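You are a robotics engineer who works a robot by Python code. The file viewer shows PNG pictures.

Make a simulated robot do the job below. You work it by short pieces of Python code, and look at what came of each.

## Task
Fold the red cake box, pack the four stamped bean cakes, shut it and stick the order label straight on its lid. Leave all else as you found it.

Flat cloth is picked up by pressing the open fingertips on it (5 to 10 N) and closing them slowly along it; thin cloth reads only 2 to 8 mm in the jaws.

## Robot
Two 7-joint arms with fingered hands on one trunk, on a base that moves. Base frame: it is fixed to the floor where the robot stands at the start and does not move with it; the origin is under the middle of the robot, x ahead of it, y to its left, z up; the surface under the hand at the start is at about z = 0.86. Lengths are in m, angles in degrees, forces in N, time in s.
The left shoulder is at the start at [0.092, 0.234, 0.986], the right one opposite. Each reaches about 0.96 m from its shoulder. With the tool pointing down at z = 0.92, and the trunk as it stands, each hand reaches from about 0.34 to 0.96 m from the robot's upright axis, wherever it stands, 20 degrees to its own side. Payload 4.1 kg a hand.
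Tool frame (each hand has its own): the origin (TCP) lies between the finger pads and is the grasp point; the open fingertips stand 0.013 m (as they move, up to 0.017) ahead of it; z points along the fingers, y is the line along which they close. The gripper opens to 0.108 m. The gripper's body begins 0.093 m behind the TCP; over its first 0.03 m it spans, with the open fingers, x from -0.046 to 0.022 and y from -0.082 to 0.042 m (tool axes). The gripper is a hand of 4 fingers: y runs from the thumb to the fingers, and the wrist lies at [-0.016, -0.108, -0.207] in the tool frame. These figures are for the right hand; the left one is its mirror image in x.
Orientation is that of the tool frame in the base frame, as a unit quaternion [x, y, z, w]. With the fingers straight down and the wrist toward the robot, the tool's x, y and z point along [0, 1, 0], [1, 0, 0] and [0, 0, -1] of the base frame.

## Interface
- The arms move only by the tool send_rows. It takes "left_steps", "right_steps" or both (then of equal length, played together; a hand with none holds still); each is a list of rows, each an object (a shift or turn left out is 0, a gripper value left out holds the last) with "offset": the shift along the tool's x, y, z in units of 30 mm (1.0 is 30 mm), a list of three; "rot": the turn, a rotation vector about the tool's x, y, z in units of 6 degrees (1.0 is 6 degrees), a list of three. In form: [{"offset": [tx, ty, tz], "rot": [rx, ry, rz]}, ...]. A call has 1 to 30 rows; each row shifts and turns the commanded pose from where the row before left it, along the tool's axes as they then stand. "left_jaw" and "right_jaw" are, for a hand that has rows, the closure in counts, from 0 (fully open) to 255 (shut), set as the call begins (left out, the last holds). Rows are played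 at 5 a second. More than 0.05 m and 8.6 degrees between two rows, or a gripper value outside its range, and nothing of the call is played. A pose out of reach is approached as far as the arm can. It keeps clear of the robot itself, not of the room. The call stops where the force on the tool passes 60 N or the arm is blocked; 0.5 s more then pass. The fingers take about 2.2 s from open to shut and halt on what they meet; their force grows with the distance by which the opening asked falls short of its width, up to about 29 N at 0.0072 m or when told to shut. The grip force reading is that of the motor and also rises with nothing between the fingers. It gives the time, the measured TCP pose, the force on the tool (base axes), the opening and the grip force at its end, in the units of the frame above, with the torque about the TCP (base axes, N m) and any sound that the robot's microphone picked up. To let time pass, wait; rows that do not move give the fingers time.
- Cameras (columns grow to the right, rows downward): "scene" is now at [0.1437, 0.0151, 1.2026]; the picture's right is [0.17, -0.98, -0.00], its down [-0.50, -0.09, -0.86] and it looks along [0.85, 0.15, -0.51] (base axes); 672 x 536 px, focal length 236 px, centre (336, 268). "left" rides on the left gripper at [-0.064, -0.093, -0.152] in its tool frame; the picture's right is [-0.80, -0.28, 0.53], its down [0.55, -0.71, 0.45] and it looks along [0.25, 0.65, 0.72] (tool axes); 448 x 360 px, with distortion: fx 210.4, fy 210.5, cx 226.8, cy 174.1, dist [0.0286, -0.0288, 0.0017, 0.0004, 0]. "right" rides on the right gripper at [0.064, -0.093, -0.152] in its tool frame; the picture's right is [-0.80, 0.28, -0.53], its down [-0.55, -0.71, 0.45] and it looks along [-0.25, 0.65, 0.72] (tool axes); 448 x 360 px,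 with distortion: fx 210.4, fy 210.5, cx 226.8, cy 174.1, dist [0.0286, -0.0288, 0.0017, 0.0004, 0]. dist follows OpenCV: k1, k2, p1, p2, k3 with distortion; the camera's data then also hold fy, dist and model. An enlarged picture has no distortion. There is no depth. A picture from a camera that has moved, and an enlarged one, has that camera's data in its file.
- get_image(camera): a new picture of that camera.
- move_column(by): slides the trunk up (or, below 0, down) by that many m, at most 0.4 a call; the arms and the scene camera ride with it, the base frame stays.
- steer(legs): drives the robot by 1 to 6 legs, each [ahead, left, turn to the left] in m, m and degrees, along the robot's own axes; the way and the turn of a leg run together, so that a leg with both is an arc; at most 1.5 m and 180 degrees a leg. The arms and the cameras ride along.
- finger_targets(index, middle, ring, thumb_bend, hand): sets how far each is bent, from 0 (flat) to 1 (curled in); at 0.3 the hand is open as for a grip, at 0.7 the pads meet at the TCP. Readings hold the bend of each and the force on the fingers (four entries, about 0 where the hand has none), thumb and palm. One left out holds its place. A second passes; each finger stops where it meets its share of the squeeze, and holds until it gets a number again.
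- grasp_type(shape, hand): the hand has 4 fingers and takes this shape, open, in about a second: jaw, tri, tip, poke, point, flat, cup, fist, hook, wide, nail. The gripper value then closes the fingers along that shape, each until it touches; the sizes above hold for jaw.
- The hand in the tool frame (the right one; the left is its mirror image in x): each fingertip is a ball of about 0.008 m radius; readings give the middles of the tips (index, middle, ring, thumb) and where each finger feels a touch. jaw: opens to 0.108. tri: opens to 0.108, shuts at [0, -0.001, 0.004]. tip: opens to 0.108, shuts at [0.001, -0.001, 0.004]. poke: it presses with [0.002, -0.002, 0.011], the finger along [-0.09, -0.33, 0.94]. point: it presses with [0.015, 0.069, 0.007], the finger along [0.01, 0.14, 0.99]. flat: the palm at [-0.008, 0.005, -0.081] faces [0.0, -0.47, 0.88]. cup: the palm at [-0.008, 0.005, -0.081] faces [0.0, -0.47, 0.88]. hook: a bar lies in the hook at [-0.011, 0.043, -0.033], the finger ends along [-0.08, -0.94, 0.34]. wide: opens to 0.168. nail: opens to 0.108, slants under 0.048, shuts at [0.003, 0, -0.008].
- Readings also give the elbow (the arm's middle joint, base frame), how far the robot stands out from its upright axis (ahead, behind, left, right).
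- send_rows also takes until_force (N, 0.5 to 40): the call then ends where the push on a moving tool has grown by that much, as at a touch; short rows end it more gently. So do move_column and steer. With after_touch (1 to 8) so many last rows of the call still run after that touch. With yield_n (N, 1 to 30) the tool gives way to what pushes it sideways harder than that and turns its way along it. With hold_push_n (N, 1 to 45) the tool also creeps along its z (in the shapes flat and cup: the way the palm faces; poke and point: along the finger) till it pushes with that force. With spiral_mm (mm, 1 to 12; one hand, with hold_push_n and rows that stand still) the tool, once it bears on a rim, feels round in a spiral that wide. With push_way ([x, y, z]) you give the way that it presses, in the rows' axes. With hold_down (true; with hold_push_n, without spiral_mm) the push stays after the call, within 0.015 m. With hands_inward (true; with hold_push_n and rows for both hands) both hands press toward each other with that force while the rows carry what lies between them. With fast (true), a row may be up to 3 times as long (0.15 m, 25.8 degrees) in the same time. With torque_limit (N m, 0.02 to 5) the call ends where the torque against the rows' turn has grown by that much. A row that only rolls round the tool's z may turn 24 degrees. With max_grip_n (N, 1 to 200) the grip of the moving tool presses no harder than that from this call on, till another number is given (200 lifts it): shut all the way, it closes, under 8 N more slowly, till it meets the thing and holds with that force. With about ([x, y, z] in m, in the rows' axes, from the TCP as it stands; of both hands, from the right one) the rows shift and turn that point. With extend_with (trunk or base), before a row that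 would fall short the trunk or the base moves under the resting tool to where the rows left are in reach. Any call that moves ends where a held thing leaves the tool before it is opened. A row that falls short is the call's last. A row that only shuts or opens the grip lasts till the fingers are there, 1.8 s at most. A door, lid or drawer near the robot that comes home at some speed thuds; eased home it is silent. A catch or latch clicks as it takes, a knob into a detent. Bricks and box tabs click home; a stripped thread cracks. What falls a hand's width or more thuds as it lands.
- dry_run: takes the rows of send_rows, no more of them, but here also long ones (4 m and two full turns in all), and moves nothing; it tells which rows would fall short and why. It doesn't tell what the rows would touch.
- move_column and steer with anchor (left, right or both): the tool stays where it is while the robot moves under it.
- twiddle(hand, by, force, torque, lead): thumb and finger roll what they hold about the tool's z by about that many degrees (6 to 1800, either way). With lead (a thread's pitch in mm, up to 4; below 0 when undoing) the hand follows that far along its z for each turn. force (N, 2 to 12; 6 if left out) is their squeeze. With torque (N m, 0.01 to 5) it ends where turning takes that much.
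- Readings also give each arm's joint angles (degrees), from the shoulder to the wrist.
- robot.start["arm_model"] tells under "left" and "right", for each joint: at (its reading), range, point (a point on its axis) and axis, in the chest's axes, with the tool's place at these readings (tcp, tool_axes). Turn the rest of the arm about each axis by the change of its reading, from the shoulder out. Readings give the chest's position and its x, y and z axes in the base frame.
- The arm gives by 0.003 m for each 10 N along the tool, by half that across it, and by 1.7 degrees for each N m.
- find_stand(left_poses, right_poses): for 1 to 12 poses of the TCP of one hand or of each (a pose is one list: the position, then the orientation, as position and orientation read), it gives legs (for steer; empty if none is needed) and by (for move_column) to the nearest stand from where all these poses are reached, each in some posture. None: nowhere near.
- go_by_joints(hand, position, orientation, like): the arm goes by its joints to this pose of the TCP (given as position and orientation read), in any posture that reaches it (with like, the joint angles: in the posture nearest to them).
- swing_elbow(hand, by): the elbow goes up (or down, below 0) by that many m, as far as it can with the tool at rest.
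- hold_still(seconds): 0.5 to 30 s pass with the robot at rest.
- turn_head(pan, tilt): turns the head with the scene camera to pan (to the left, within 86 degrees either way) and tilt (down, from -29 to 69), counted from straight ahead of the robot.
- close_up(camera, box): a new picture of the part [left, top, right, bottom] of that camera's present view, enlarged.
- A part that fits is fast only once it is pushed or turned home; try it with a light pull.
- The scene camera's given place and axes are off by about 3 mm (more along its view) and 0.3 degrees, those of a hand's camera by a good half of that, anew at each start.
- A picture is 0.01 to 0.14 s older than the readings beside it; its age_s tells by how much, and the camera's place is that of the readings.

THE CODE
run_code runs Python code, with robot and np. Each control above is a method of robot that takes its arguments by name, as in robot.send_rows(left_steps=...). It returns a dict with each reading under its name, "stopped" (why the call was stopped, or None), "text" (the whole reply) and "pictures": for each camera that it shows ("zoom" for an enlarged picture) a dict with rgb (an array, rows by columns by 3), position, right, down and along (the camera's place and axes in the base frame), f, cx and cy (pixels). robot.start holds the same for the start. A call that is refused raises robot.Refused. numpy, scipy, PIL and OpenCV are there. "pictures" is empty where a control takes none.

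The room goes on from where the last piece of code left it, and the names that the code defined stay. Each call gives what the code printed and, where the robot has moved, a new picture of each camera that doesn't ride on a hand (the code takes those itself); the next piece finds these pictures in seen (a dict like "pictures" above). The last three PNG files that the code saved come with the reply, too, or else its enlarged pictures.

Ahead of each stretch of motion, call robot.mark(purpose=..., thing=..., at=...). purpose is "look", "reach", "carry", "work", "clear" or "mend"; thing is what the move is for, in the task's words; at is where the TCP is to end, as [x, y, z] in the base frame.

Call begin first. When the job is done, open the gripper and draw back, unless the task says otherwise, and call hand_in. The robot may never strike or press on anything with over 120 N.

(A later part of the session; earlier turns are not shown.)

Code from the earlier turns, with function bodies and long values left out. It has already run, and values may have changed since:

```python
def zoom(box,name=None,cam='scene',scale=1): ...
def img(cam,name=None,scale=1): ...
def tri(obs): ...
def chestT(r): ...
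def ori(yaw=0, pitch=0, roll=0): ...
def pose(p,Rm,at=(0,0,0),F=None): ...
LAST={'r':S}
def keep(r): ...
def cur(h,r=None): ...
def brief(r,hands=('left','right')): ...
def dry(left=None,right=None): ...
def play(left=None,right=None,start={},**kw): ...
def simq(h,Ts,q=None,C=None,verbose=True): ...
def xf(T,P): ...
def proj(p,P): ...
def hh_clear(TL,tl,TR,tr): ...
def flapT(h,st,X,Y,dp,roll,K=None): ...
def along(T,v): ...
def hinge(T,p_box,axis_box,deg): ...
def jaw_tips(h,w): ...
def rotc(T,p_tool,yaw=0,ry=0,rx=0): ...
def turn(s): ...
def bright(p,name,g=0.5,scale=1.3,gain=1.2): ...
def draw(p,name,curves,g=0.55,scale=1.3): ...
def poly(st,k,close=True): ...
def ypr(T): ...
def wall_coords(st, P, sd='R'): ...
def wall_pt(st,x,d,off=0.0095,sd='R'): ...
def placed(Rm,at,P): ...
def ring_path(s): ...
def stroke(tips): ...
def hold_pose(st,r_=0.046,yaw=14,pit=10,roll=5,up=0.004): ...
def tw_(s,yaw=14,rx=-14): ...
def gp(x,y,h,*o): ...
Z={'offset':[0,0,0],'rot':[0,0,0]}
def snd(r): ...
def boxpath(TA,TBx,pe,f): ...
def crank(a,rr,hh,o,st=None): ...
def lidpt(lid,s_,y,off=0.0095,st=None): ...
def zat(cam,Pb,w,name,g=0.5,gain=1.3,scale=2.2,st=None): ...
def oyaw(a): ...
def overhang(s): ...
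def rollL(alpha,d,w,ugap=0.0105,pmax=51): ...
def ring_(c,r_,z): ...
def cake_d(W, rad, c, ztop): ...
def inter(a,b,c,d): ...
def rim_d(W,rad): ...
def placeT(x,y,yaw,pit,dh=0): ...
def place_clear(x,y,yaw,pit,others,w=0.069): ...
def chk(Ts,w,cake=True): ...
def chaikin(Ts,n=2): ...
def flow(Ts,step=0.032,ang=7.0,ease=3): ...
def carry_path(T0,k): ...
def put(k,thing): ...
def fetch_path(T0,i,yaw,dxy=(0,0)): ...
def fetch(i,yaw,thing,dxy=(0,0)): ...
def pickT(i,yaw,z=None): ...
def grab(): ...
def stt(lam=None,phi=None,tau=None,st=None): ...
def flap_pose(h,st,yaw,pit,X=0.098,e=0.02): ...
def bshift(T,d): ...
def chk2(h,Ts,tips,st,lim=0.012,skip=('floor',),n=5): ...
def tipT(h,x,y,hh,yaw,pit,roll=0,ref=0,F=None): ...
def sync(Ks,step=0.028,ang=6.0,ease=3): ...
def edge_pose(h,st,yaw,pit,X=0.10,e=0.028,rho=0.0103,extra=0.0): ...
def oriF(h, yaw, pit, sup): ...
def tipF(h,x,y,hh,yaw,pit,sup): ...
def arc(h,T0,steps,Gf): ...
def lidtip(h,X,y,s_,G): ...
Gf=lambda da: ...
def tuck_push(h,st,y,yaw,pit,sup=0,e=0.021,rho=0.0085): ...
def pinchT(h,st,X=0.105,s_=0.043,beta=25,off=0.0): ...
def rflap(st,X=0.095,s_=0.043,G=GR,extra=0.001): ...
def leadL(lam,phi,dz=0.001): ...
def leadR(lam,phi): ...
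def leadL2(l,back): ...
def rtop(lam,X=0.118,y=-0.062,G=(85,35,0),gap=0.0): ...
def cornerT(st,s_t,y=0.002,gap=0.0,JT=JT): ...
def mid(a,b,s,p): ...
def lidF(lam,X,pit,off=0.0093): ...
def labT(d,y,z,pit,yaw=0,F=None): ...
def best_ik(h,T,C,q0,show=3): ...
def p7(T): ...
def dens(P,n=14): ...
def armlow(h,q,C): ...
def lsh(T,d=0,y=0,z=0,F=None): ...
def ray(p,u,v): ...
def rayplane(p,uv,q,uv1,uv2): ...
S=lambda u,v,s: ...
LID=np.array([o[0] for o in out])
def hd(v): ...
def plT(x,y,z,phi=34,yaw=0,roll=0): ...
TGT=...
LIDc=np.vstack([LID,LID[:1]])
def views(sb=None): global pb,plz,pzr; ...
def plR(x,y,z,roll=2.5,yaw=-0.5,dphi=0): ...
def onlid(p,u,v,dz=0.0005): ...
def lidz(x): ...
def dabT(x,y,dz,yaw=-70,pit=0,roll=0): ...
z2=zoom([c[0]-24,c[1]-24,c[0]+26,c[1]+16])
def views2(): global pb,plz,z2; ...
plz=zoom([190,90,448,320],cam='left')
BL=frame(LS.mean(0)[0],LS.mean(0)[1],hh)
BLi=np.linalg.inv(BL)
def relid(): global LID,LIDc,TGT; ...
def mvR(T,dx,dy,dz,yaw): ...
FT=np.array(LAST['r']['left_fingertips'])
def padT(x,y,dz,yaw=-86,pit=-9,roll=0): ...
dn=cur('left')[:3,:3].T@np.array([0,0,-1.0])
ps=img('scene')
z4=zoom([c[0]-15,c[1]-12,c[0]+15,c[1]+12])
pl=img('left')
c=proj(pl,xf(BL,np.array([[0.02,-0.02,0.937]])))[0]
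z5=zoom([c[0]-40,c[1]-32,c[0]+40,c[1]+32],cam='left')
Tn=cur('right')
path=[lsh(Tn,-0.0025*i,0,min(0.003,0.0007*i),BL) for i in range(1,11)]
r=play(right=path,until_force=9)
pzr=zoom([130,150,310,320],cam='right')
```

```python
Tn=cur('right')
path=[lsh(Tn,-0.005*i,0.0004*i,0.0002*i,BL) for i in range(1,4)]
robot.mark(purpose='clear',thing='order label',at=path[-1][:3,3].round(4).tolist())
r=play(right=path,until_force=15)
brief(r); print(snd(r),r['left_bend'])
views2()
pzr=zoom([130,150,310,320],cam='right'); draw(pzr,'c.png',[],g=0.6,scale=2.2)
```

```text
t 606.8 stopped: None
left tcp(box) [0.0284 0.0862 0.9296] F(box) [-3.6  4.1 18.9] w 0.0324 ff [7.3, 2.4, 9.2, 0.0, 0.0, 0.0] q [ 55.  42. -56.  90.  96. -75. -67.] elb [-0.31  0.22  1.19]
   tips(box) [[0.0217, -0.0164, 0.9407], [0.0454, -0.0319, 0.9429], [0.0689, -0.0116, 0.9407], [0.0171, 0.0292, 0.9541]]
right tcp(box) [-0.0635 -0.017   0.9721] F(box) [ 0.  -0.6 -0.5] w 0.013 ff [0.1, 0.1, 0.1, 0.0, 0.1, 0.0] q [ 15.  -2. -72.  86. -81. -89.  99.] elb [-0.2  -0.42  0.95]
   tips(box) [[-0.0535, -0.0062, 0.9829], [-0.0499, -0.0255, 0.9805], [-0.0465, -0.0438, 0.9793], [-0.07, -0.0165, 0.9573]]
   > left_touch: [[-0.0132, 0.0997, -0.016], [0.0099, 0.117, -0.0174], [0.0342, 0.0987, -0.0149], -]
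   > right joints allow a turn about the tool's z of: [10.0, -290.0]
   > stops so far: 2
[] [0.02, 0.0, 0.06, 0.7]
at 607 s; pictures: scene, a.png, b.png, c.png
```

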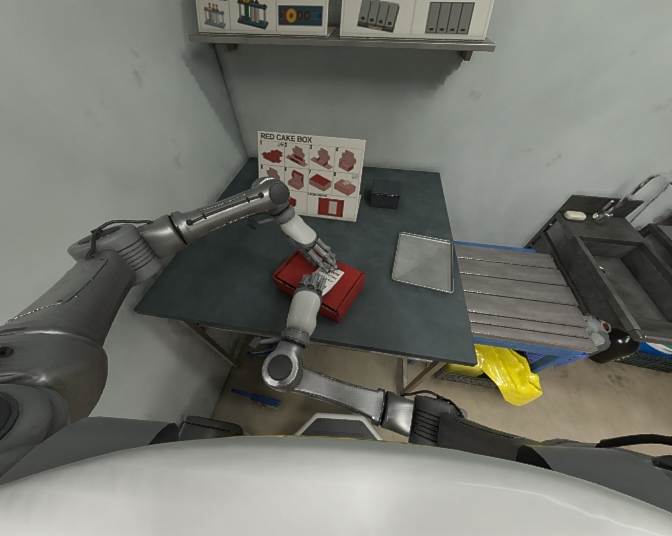

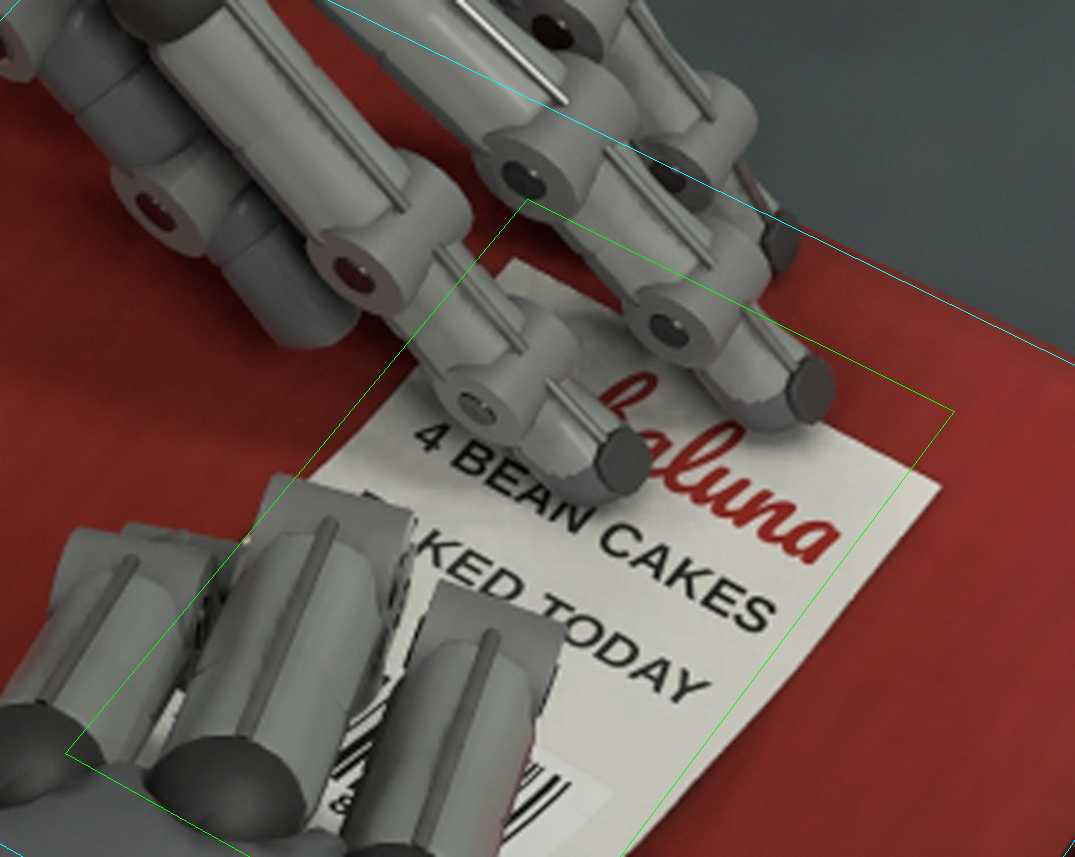

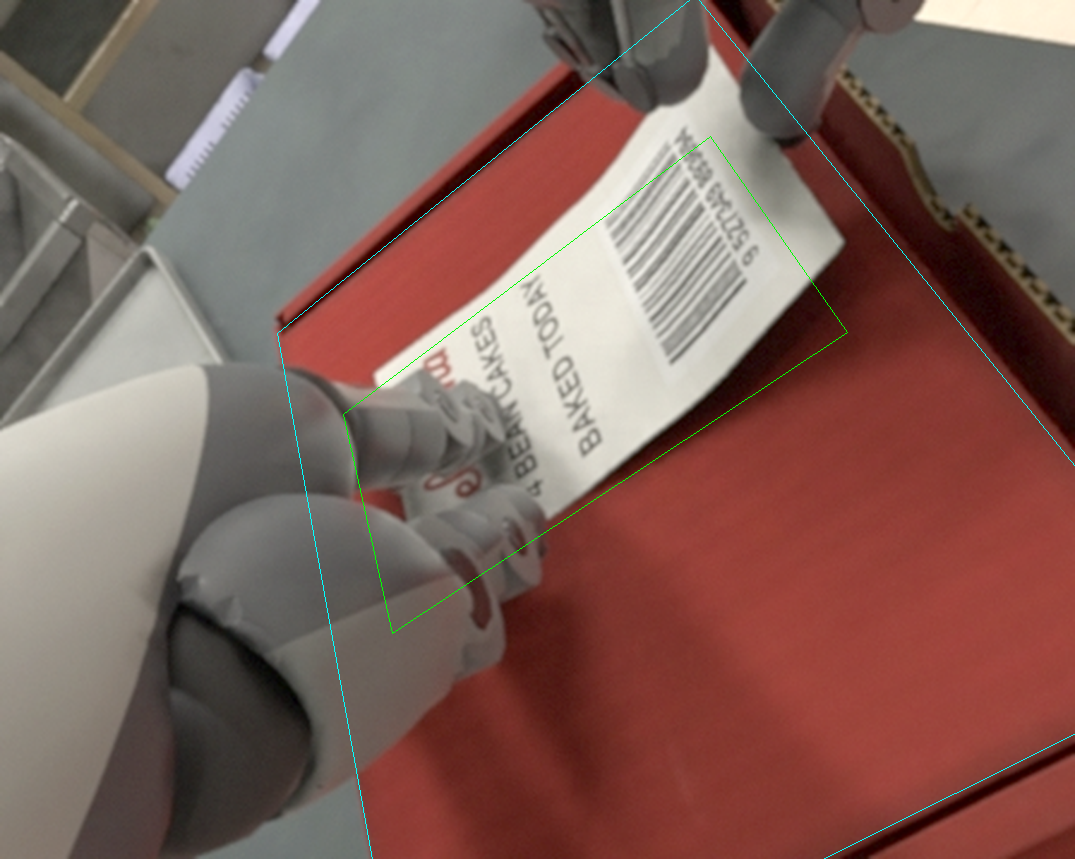

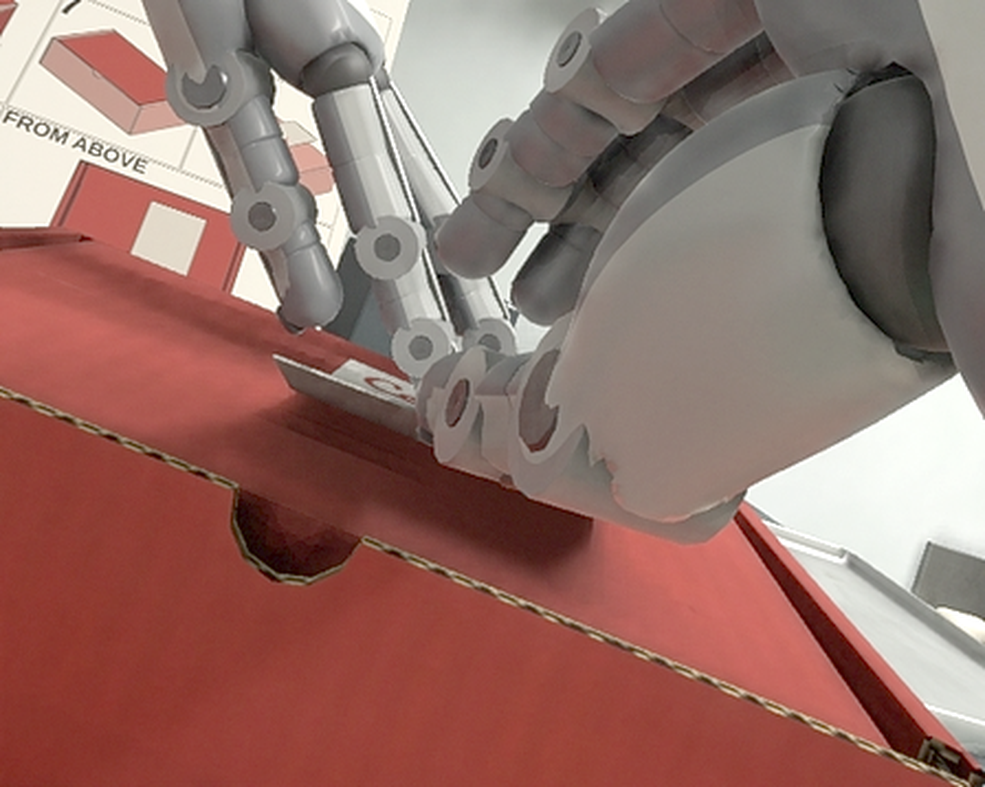

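```python
ps=img('scene'); c=proj(ps,LID).mean(0); pb=zoom([c[0]-56,c[1]-45,c[0]+56,c[1]+45]); draw(pb,'a.png',[(LIDc,(0,255,255))],g=0.6,scale=1.6)
a=onlid(z2,*S(513,258,1.6)); b=onlid(z2,*S(942,487,1.6)); c2=onlid(z2,*S(330,455,1.6)); d2=onlid(z2,*S(785,688,1.6)); print(a.round(4),b.round(4),hd(a-b)-90,hd(a-c2),hd(b-d2))
a=onlid(z2,*S(800,226,1.6)); b=onlid(z2,*S(1074,357,1.6)); print('rear',a.round(4),b.round(4),hd(a-b)-90)
n_=tri([(pzr,*S(272,354,2.2)),(plz,*S(845,242,2.4))]); print(xf(BLi,n_[0][None]).round(4),n_[1])
pl=img('left'); c=proj(pl,xf(BL,np.array([[-0.06,-0.02,0.95]])))[0]; z5=zoom([c[0]-40,c[1]-32,c[0]+40,c[1]+32],cam='left'); draw(z5,'b.png',[],g=0.8,scale=2.2)
z6=zoom([170,210,260,282],cam='right'); draw(z6,'c.png',[],g=0.6,scale=2.2)
```

```text
[0.0468 0.0138 0.9369] [ 0.0448 -0.0621  0.9368] -1.5106730505830228 -3.18588445530916 -1.2677134257662843
rear [ 0.0744 -0.0194  0.9379] [ 0.0748 -0.0665  0.9379] 0.5789270233859014
[[-0.0649  0.0201  0.9514]] [np.float64(0.0015531988290859993), np.float64(0.0015531988290859665)]
at 607 s; pictures: a.png, b.png, c.png
```

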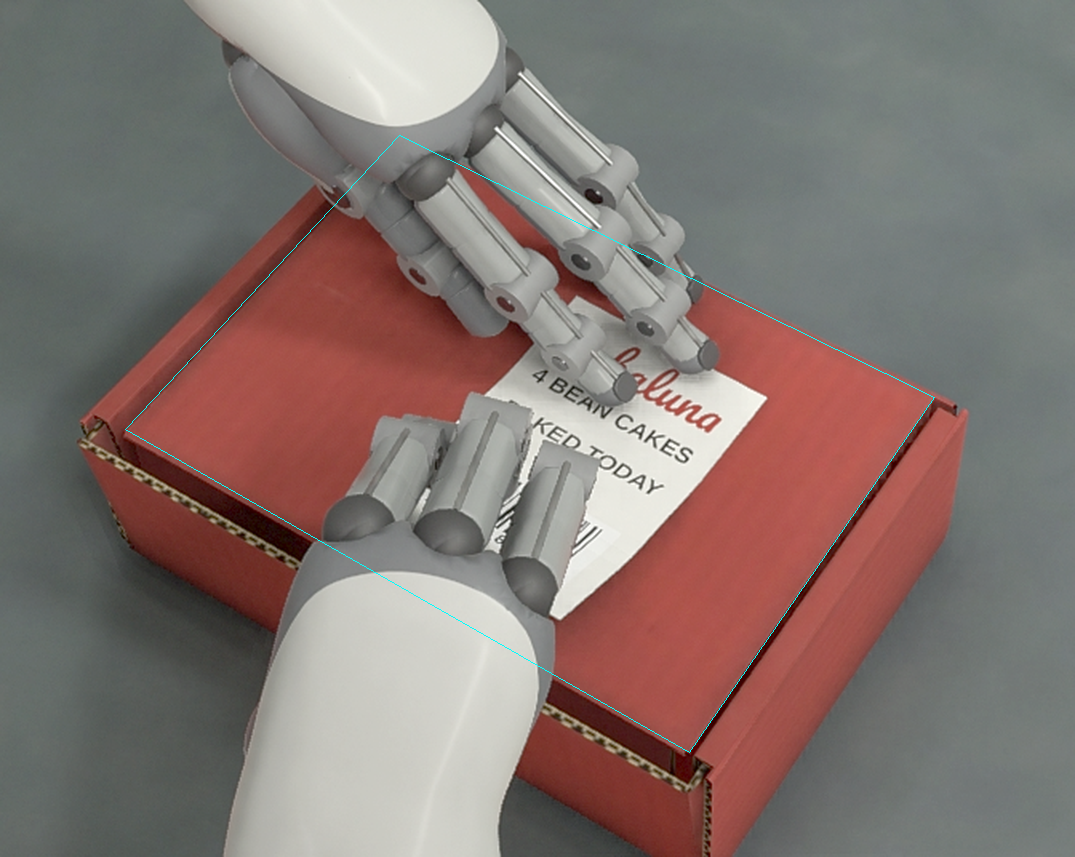

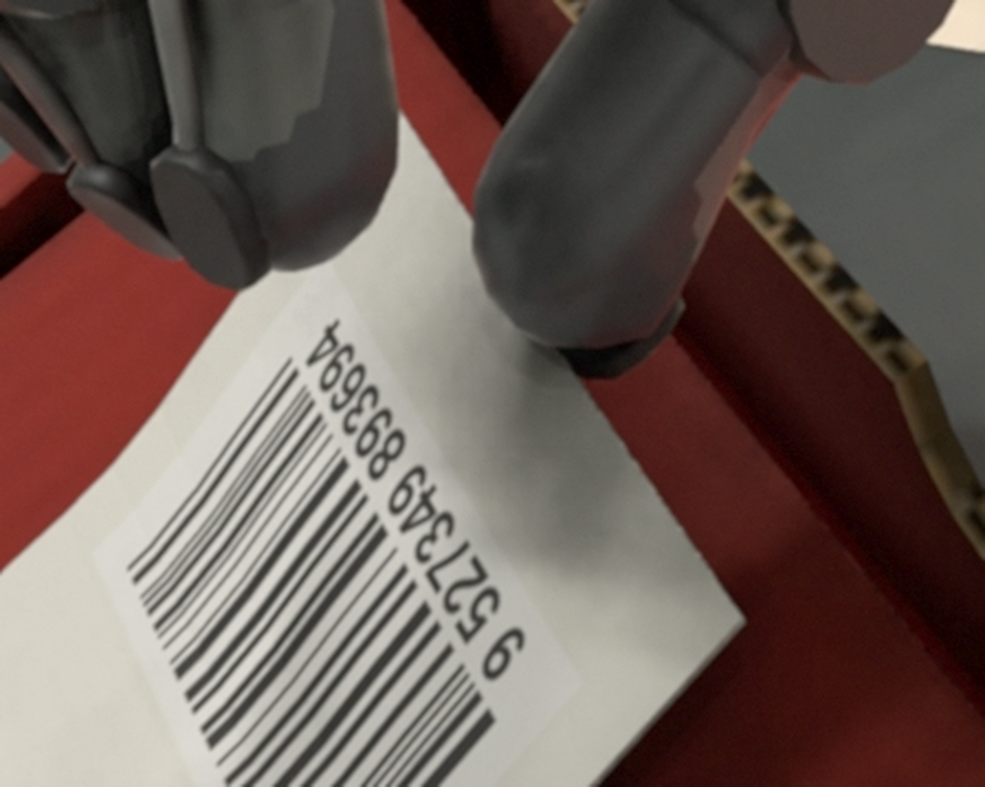

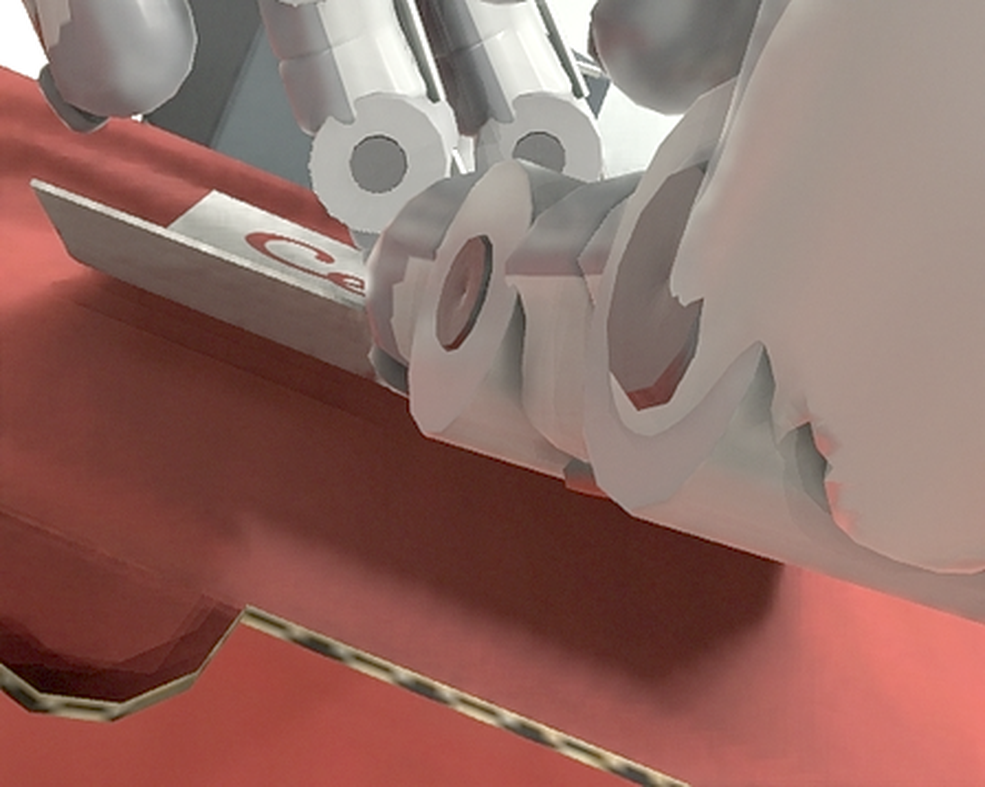

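```python
Tn=cur('right')
W1=lsh(Tn,-0.022,0,0.003,BL); W2=lsh(Tn,-0.045,-0.02,0.025,BL)
I4=np.eye(4)
W3=pose((0.455,-0.12,1.03),ori(-2,54,4),F=I4); W4=pose((0.50,-0.29,1.05),ori(12,50,0),F=I4)
path=flow([Tn,W1,W2,W3,W4],step=0.022,ease=4); print(len(path)); dry(right=path)
k=next(i for i,T in enumerate(path) if xf(BLi,T[:3,3][None])[0,0]<-0.098)+1; print(k,[xf(BLi,T[:3,3][None])[0].round(3).tolist() for T in path[:k+5]])
C=chestT(LAST['r']); o=simq('right',path); print([armlow('right',q,C) for q,e in o])
```

```text
22
every row is in reach
right fingertips at the last pose, as now bent (base frame): [[0.513, -0.278, 1.058], [0.516, -0.297, 1.058], [0.517, -0.315, 1.062], [0.494, -0.291, 1.036]]
4 [[-0.071, -0.017, 0.973], [-0.081, -0.018, 0.975], [-0.094, -0.023, 0.982], [-0.1, -0.037, 0.993], [-0.09, -0.054, 1.0], [-0.077, -0.07, 1.005], [-0.063, -0.085, 1.01], [-0.049, -0.1, 1.014], [-0.034, -0.115, 1.018]]
    [ 15.  -2. -72.  85. -81. -89. 100.] [-0.2  -0.42  0.95]
    [ 12.  -1. -75.  92. -83. -91.  95.] [-0.21 -0.44  0.94]
    [ 12.  10. -74. 106. -78. -85.  89.] [-0.17 -0.5   0.95]
    [ 13.  23. -71. 117. -71. -79.  87.] [-0.12 -0.57  0.97]
    [ 14.  36. -68. 125. -64. -71.  90.] [-0.08 -0.64  1.01]
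    [ 14.  51. -63. 128. -58. -61.  97.] [-0.04 -0.7   1.07]
    [ 14.  64. -58. 126. -57. -48. 109.] [-0.03 -0.76  1.14]
    [ 14.  70. -54. 123. -60. -41. 117.] [-0.03 -0.78  1.17]
    [ 14.  70. -54. 123. -60. -41. 117.] [-0.03 -0.78  1.17]
[None, None, None, None, None, None, None, None, None, None, None, None, None, 1.018, 1.023, 1.027, 1.031, 1.035, 1.039, 1.042, 1.044, 1.045]
at 607 s; pictures: scene
```

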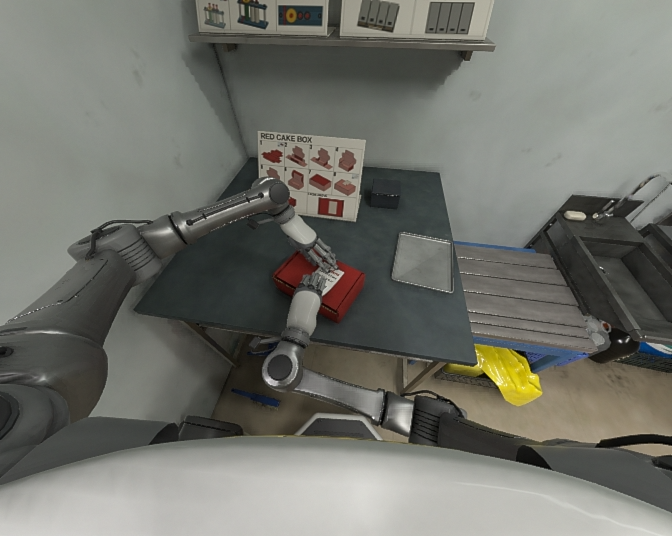

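```python
W2=lsh(Tn,-0.036,-0.004,0.016,BL)
p1=flow([Tn,lsh(Tn,-0.02,0,0.002,BL),W2],step=0.010,ease=2)
robot.mark(purpose='clear',thing='order label',at=W2[:3,3].round(4).tolist())
r=play(right=p1)
brief(r); print(snd(r),r['left_bend'])
views2()
pzr=zoom([130,170,310,340],cam='right'); draw(pzr,'c.png',[],g=0.6,scale=2.2)
```

```text
t 608.3 stopped: None
left tcp(box) [0.0285 0.0861 0.9296] F(box) [-4.8  4.1 19.2] w 0.0324 ff [7.3, 2.4, 9.2, 0.0, 0.0, 0.0] q [ 55.  42. -56.  90.  96. -75. -67.] elb [-0.31  0.22  1.19]
   tips(box) [[0.0216, -0.0164, 0.9407], [0.0453, -0.032, 0.9429], [0.0688, -0.0118, 0.9407], [0.0171, 0.0292, 0.9541]]
right tcp(box) [-0.0984 -0.0205  0.9869] F(box) [ 0.3 -0.3  0.4] w 0.013 ff [0.0, 0.0, 0.1, 0.1, 0.0, 0.0] q [  22.   -2.  -82.   88.  -75. -102.   98.] elb [-0.17 -0.4   0.96]
   tips(box) [[-0.0884, -0.0097, 0.9978], [-0.0847, -0.029, 0.9953], [-0.0813, -0.0473, 0.994], [-0.1048, -0.02, 0.9721]]
   > left_touch: [[-0.0135, 0.1001, -0.0157], [0.0103, 0.1161, -0.0184], [0.0342, 0.0996, -0.0154], -]
   > right joints allow a turn about the tool's z of: [10.0, -270.0]
   > stops so far: 2
[] [0.02, 0.0, 0.05, 0.7]
at 608 s; pictures: scene, a.png, b.png, c.png
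```

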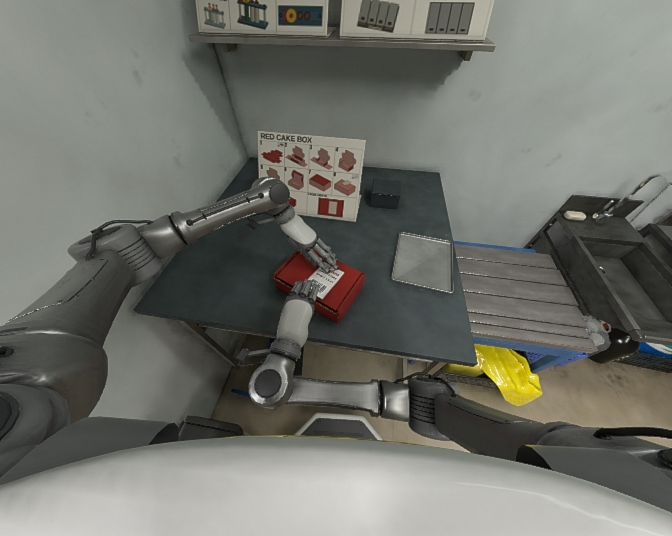

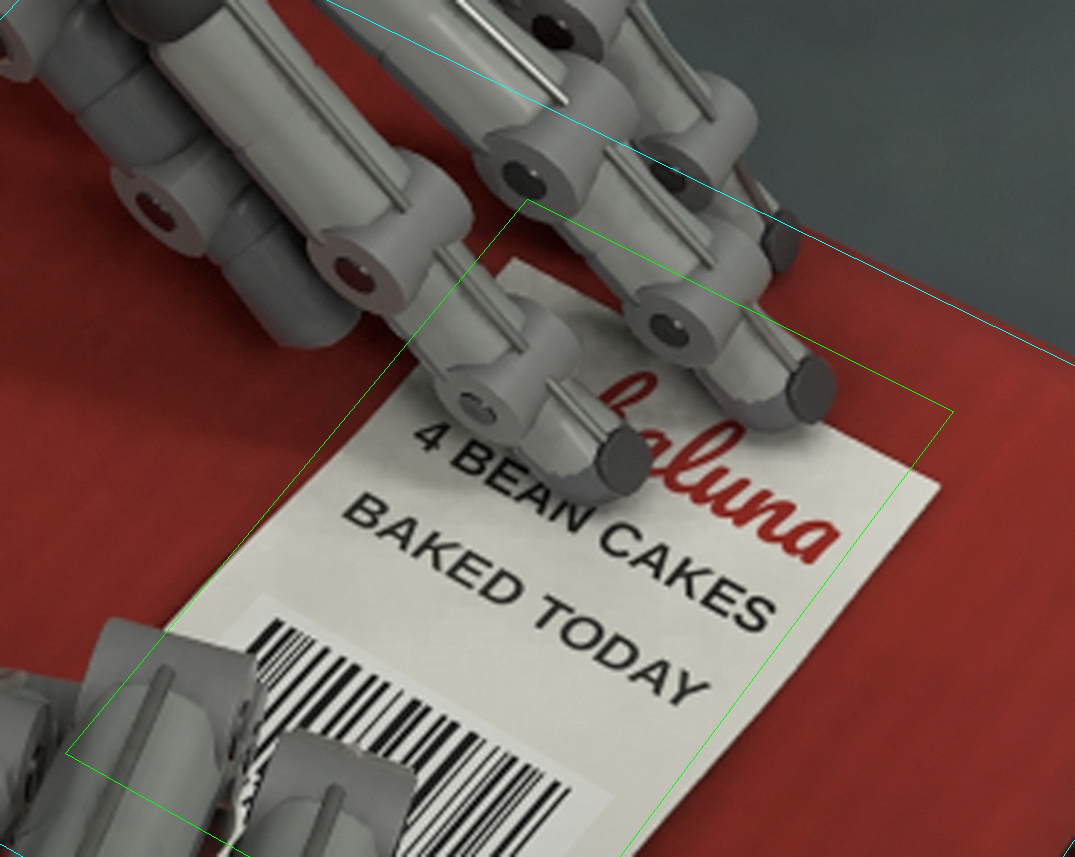

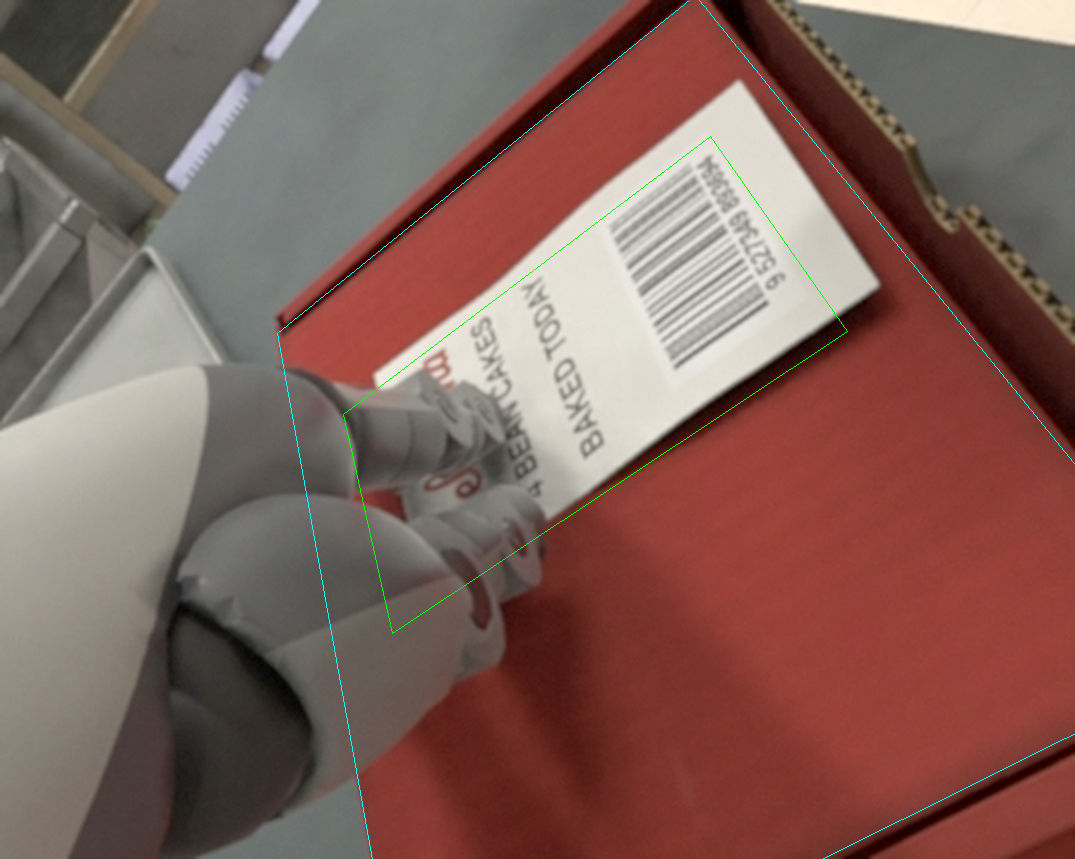

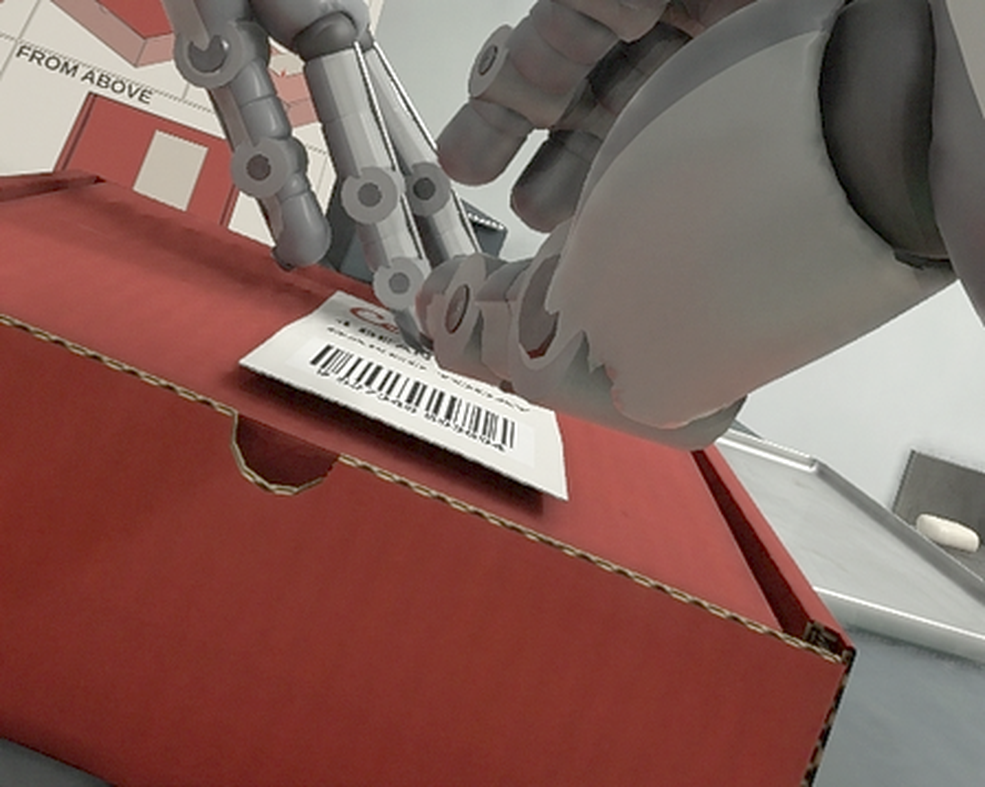

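```python
n_=tri([(pzr,*S(239,364,2.2)),(plz,*S(881,287,2.4))]); m_=tri([(pzr,*S(568,499,2.2)),(plz,*S(739,80,2.4))]); print(xf(BLi,np.array([n_[0],m_[0]])).round(4),n_[1],m_[1])
Tn=cur('right'); TL=cur('left')
W3=pose((0.445,-0.07,1.055),ori(-6,54,5),F=I4); W4=pose((0.50,-0.29,1.07),ori(12,50,0),F=I4)
pr_=flow([Tn,lsh(Tn,0,-0.02,0.03,BL),W3,W4],step=0.026,ease=3)
PA2=padT(-0.018,-0.031,0.011,roll=2)
pl_=flow([TL,lsh(TL,0,0.003,0.028,BL),lsh(PA2,0.01,0,0.012,BL),PA2],step=0.011,ease=2)
print(len(pl_),len(pr_)); dry(left=pl_,right=pr_)
n=max(len(pl_),len(pr_)); print([hh_clear(pl_[min(i,len(pl_)-1)],FT,pr_[min(i,len(pr_)-1)],jaw_tips('right',min(0.108,0.013+0.01*(i+1))))[0] for i in range(n)])
print([xf(BLi@T,jaw_tips('right',min(0.108,0.013+0.01*(i+2))))[3].round(3).tolist() for i,T in enumerate(pr_)])
print([xf(BLi@T,FT)[0].round(3).tolist() for T in pl_])
```

```text
[[-0.0668  0.0193  0.9365]
 [-0.0691 -0.0572  0.9373]] [np.float64(0.0011431400627482792), np.float64(0.0011431400627482612)] [np.float64(0.0012180207225882826), np.float64(0.0012180207225882583)]
10 17
every row is in reach
left fingertips at the last pose, as now bent (base frame): [[0.495, 0.028, 0.941], [0.505, 0.001, 0.94], [0.535, 0.005, 0.941], [0.516, 0.066, 0.96]]
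right fingertips at the last pose, as now bent (base frame): [[0.512, -0.278, 1.08], [0.514, -0.297, 1.08], [0.516, -0.315, 1.083], [0.493, -0.291, 1.057]]
[0.095, 0.096, 0.092, 0.089, 0.095, 0.104, 0.11, 0.122, 0.142, 0.163, 0.185, 0.207, 0.23, 0.254, 0.278, 0.295, 0.303]
[[-0.111, -0.026, 0.971], [-0.112, -0.037, 0.98], [-0.103, -0.056, 0.99], [-0.092, -0.077, 0.996], [-0.078, -0.098, 1.0], [-0.064, -0.119, 1.003], [-0.048, -0.14, 1.004], [-0.032, -0.161, 1.005], [-0.014, -0.181, 1.006], [0.005, -0.2, 1.009], [0.025, -0.218, 1.012], [0.045, -0.236, 1.014], [0.065, -0.254, 1.016], [0.085, -0.272, 1.018], [0.105, -0.29, 1.02], [0.119, -0.302, 1.021], [0.125, -0.307, 1.022]]
[[0.021, -0.01, 0.941], [0.021, -0.009, 0.951], [0.017, -0.009, 0.959], [0.008, -0.009, 0.963], [-0.001, -0.01, 0.964], [-0.011, -0.01, 0.963], [-0.021, -0.011, 0.962], [-0.03, -0.012, 0.96], [-0.038, -0.012, 0.955], [-0.042, -0.012, 0.951]]
at 608 s; pictures: scene
```

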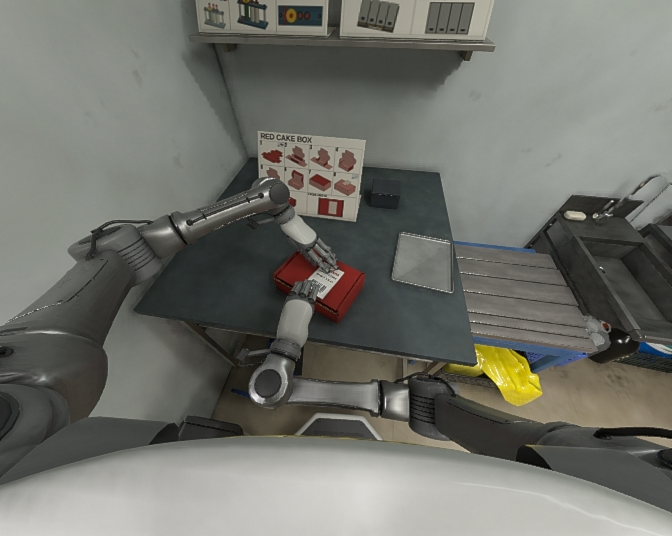

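```python
PA2=padT(-0.018,-0.031,0.014,roll=2)
pl_=flow([TL,lsh(TL,0,-0.002,0.036,BL),lsh(PA2,0.01,0,0.012,BL),PA2],step=0.009,ease=2)
robot.mark(purpose='reach',thing='order label',at=PA2[:3,3].round(4).tolist())
r=play(left=pl_,right=pr_,right_jaw=0)
brief(r); print(snd(r),r['left_bend'],r['left_fingertips'])
def views3():
    global z2,plz,pb
    ps=img('scene'); c=proj(ps,TGT[:4]).mean(0); z2=zoom([c[0]-27,c[1]-20,c[0]+25,c[1]+22]); draw(z2,'a.png',[(TGT,(0,255,0))],g=0.9,scale=1.6)
    pl=img('left'); c=proj(pl,TGT).mean(0); c=np.clip(c,[100,90],[348,270]); plz=zoom([c[0]-100,c[1]-90,c[0]+100,c[1]+90],cam='left'); draw(plz,'b.png',[(TGT,(0,255,0)),(LIDc,(0,255,255))],g=0.7,scale=2.4)
    c=proj(ps,LID).mean(0); pb=zoom([c[0]-56,c[1]-45,c[0]+56,c[1]+45]); draw(pb,'c.png',[(LIDc,(0,255,255))],g=0.6,scale=1.6)
views3()
```

```text
t 613.0 stopped: None
left tcp(box) [-0.0341  0.084   0.9455] F(box) [ 0.   0.  -0.3] w 0.0298 ff [0.1, 0.0, 0.0, 0.1, 0.0, 0.0] q [ 52.  51. -58. 107.  90. -76. -56.] elb [-0.36  0.25  1.2 ]
   tips(box) [[-0.0373, -0.0139, 0.9426], [-0.0138, -0.03, 0.9416], [0.0078, -0.0098, 0.9414], [-0.0439, 0.0244, 0.9635]]
right tcp(box) [ 0.1476 -0.273   1.0714] F(box) [-0.3  0.  -0.4] w 0.1061 ff [0.1, 0.0, 0.0, 0.0, 0.1, 0.1] q [ 19.  74. -60. 127. -56. -45. 116.] elb [-0.01 -0.77  1.2 ]
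   tips(box) [[0.1682, -0.2375, 1.1118], [0.1834, -0.2473, 1.1164], [0.1952, -0.2623, 1.1185], [0.1269, -0.3055, 1.0238]]
   > left joints allow a turn about the tool's z of: [160.0, -180.0]
   > right joints allow a turn about the tool's z of: [120.0, -120.0]
   > stops so far: 2
[] [0.05, 0.0, 0.08, 0.7] [[-0.0105, 0.0957, -0.0183], [0.0117, 0.1134, -0.0208], [0.0348, 0.0954, -0.0162], [-0.0139, 0.0534, -0.0304]]
at 613 s; pictures: scene, a.png, b.png, c.png
```

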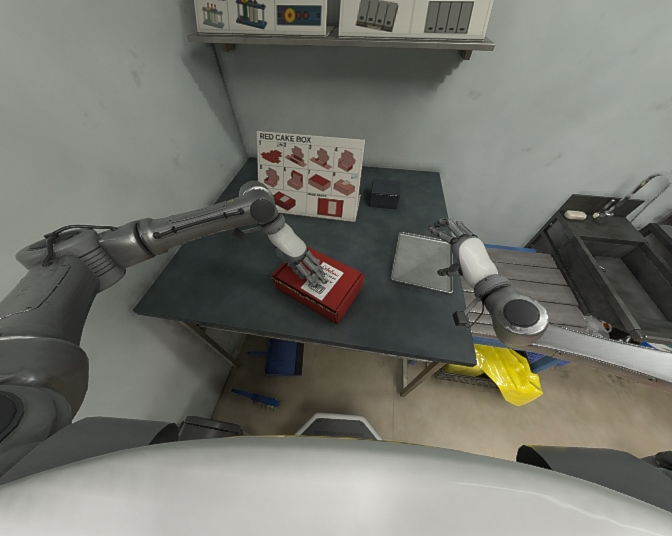

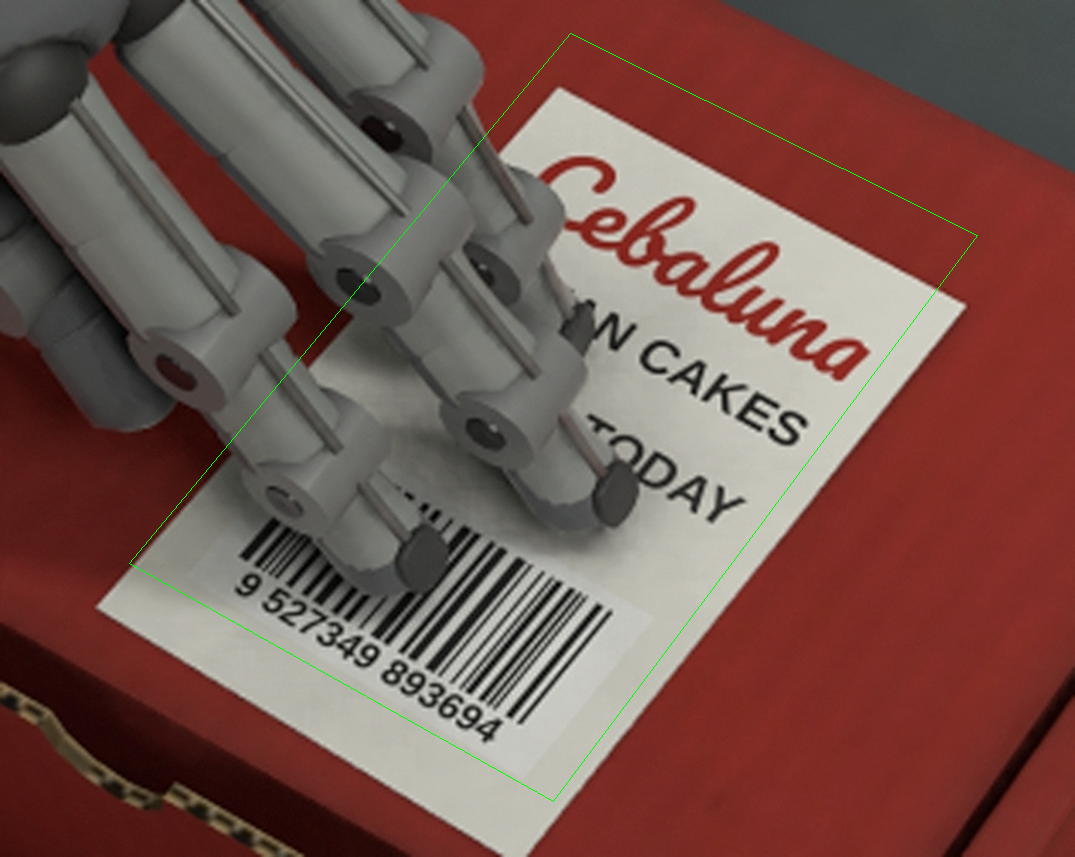

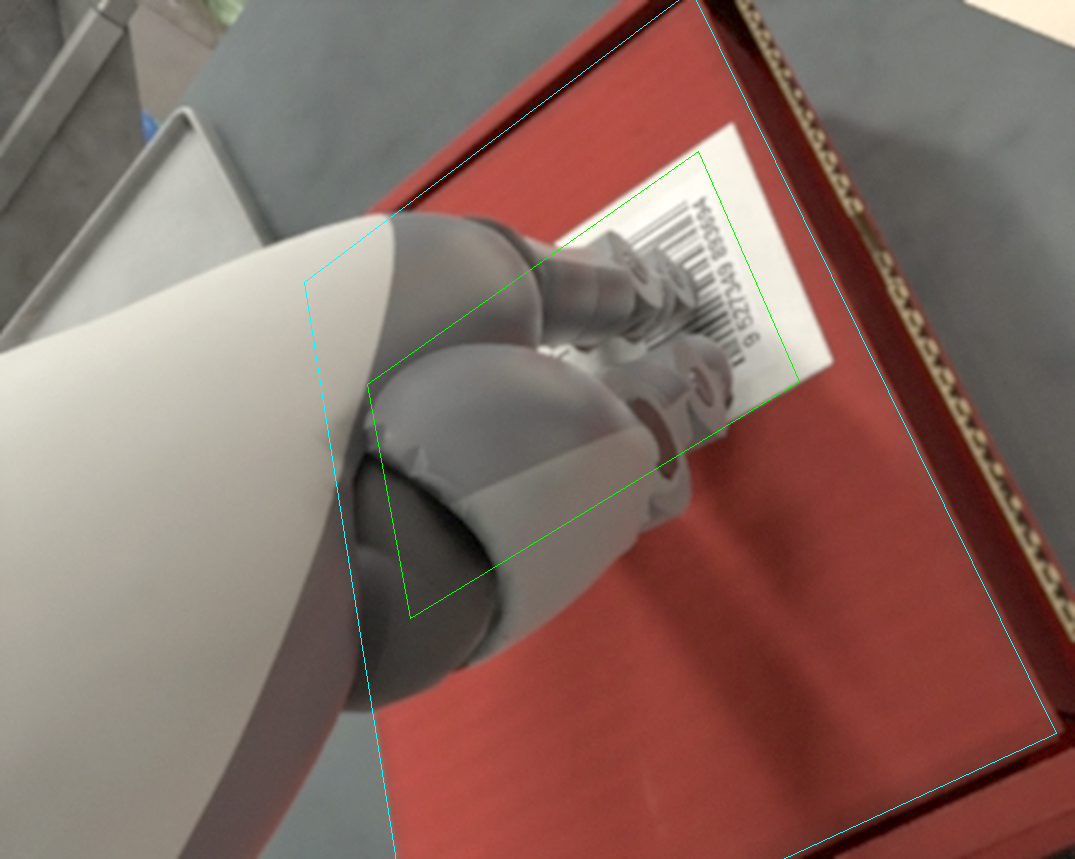

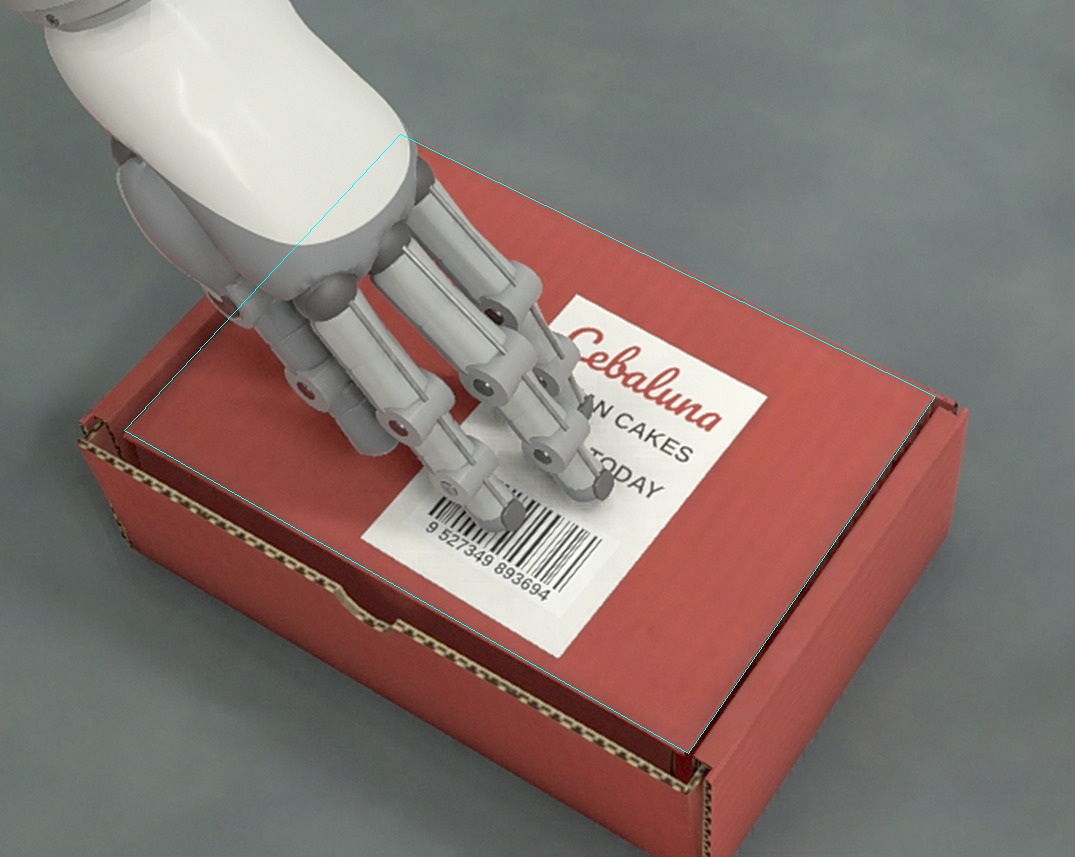

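```python
def pushdir(a):
    d=BL[:3,:3]@np.array([-0.07*np.sin(np.radians(a)),np.sin(np.radians(a)),-np.cos(np.radians(a))]); d/=np.linalg.norm(d)
    return (cur('left')[:3,:3].T@d).round(4).tolist()
robot.mark(purpose='work',thing='order label',at=(cur('left')[:3,3]-[0,0,0.01]).round(4).tolist())
r=keep(robot.send_rows(left_steps=[Z]*10,hold_push_n=15,push_way=pushdir(20)))
brief(r,('left',)); print(snd(r),r['left_bend'])
views3()
```

```text
t 615.2 stopped: None
left tcp(box) [-0.0334  0.088   0.9372] F(box) [-3.4  0.9 14.1] w 0.0312 ff [3.6, 3.8, 7.6, 0.0, 0.0, 0.1] q [ 51.  50. -57. 105.  92. -74. -59.] elb [-0.36  0.24  1.19]
   tips(box) [[-0.0367, -0.0125, 0.9383], [-0.0127, -0.0288, 0.9408], [0.0079, -0.0088, 0.9399], [-0.0436, 0.0293, 0.9575]]
   > left_mean force: [-0.96, 1.32, 11.03]
   > left_touch: [[-0.0111, 0.0984, -0.0131], [0.0116, 0.117, -0.0168], [0.0336, 0.0977, -0.0135], -]
   > right_mean force: [0.08, 0.05, -0.11]
   > left joints allow a turn about the tool's z of: [160.0, -190.0]
   > stops so far: 2
[] [0.04, 0.0, 0.06, 0.7]
at 615 s; pictures: scene, a.png, b.png, c.png
```

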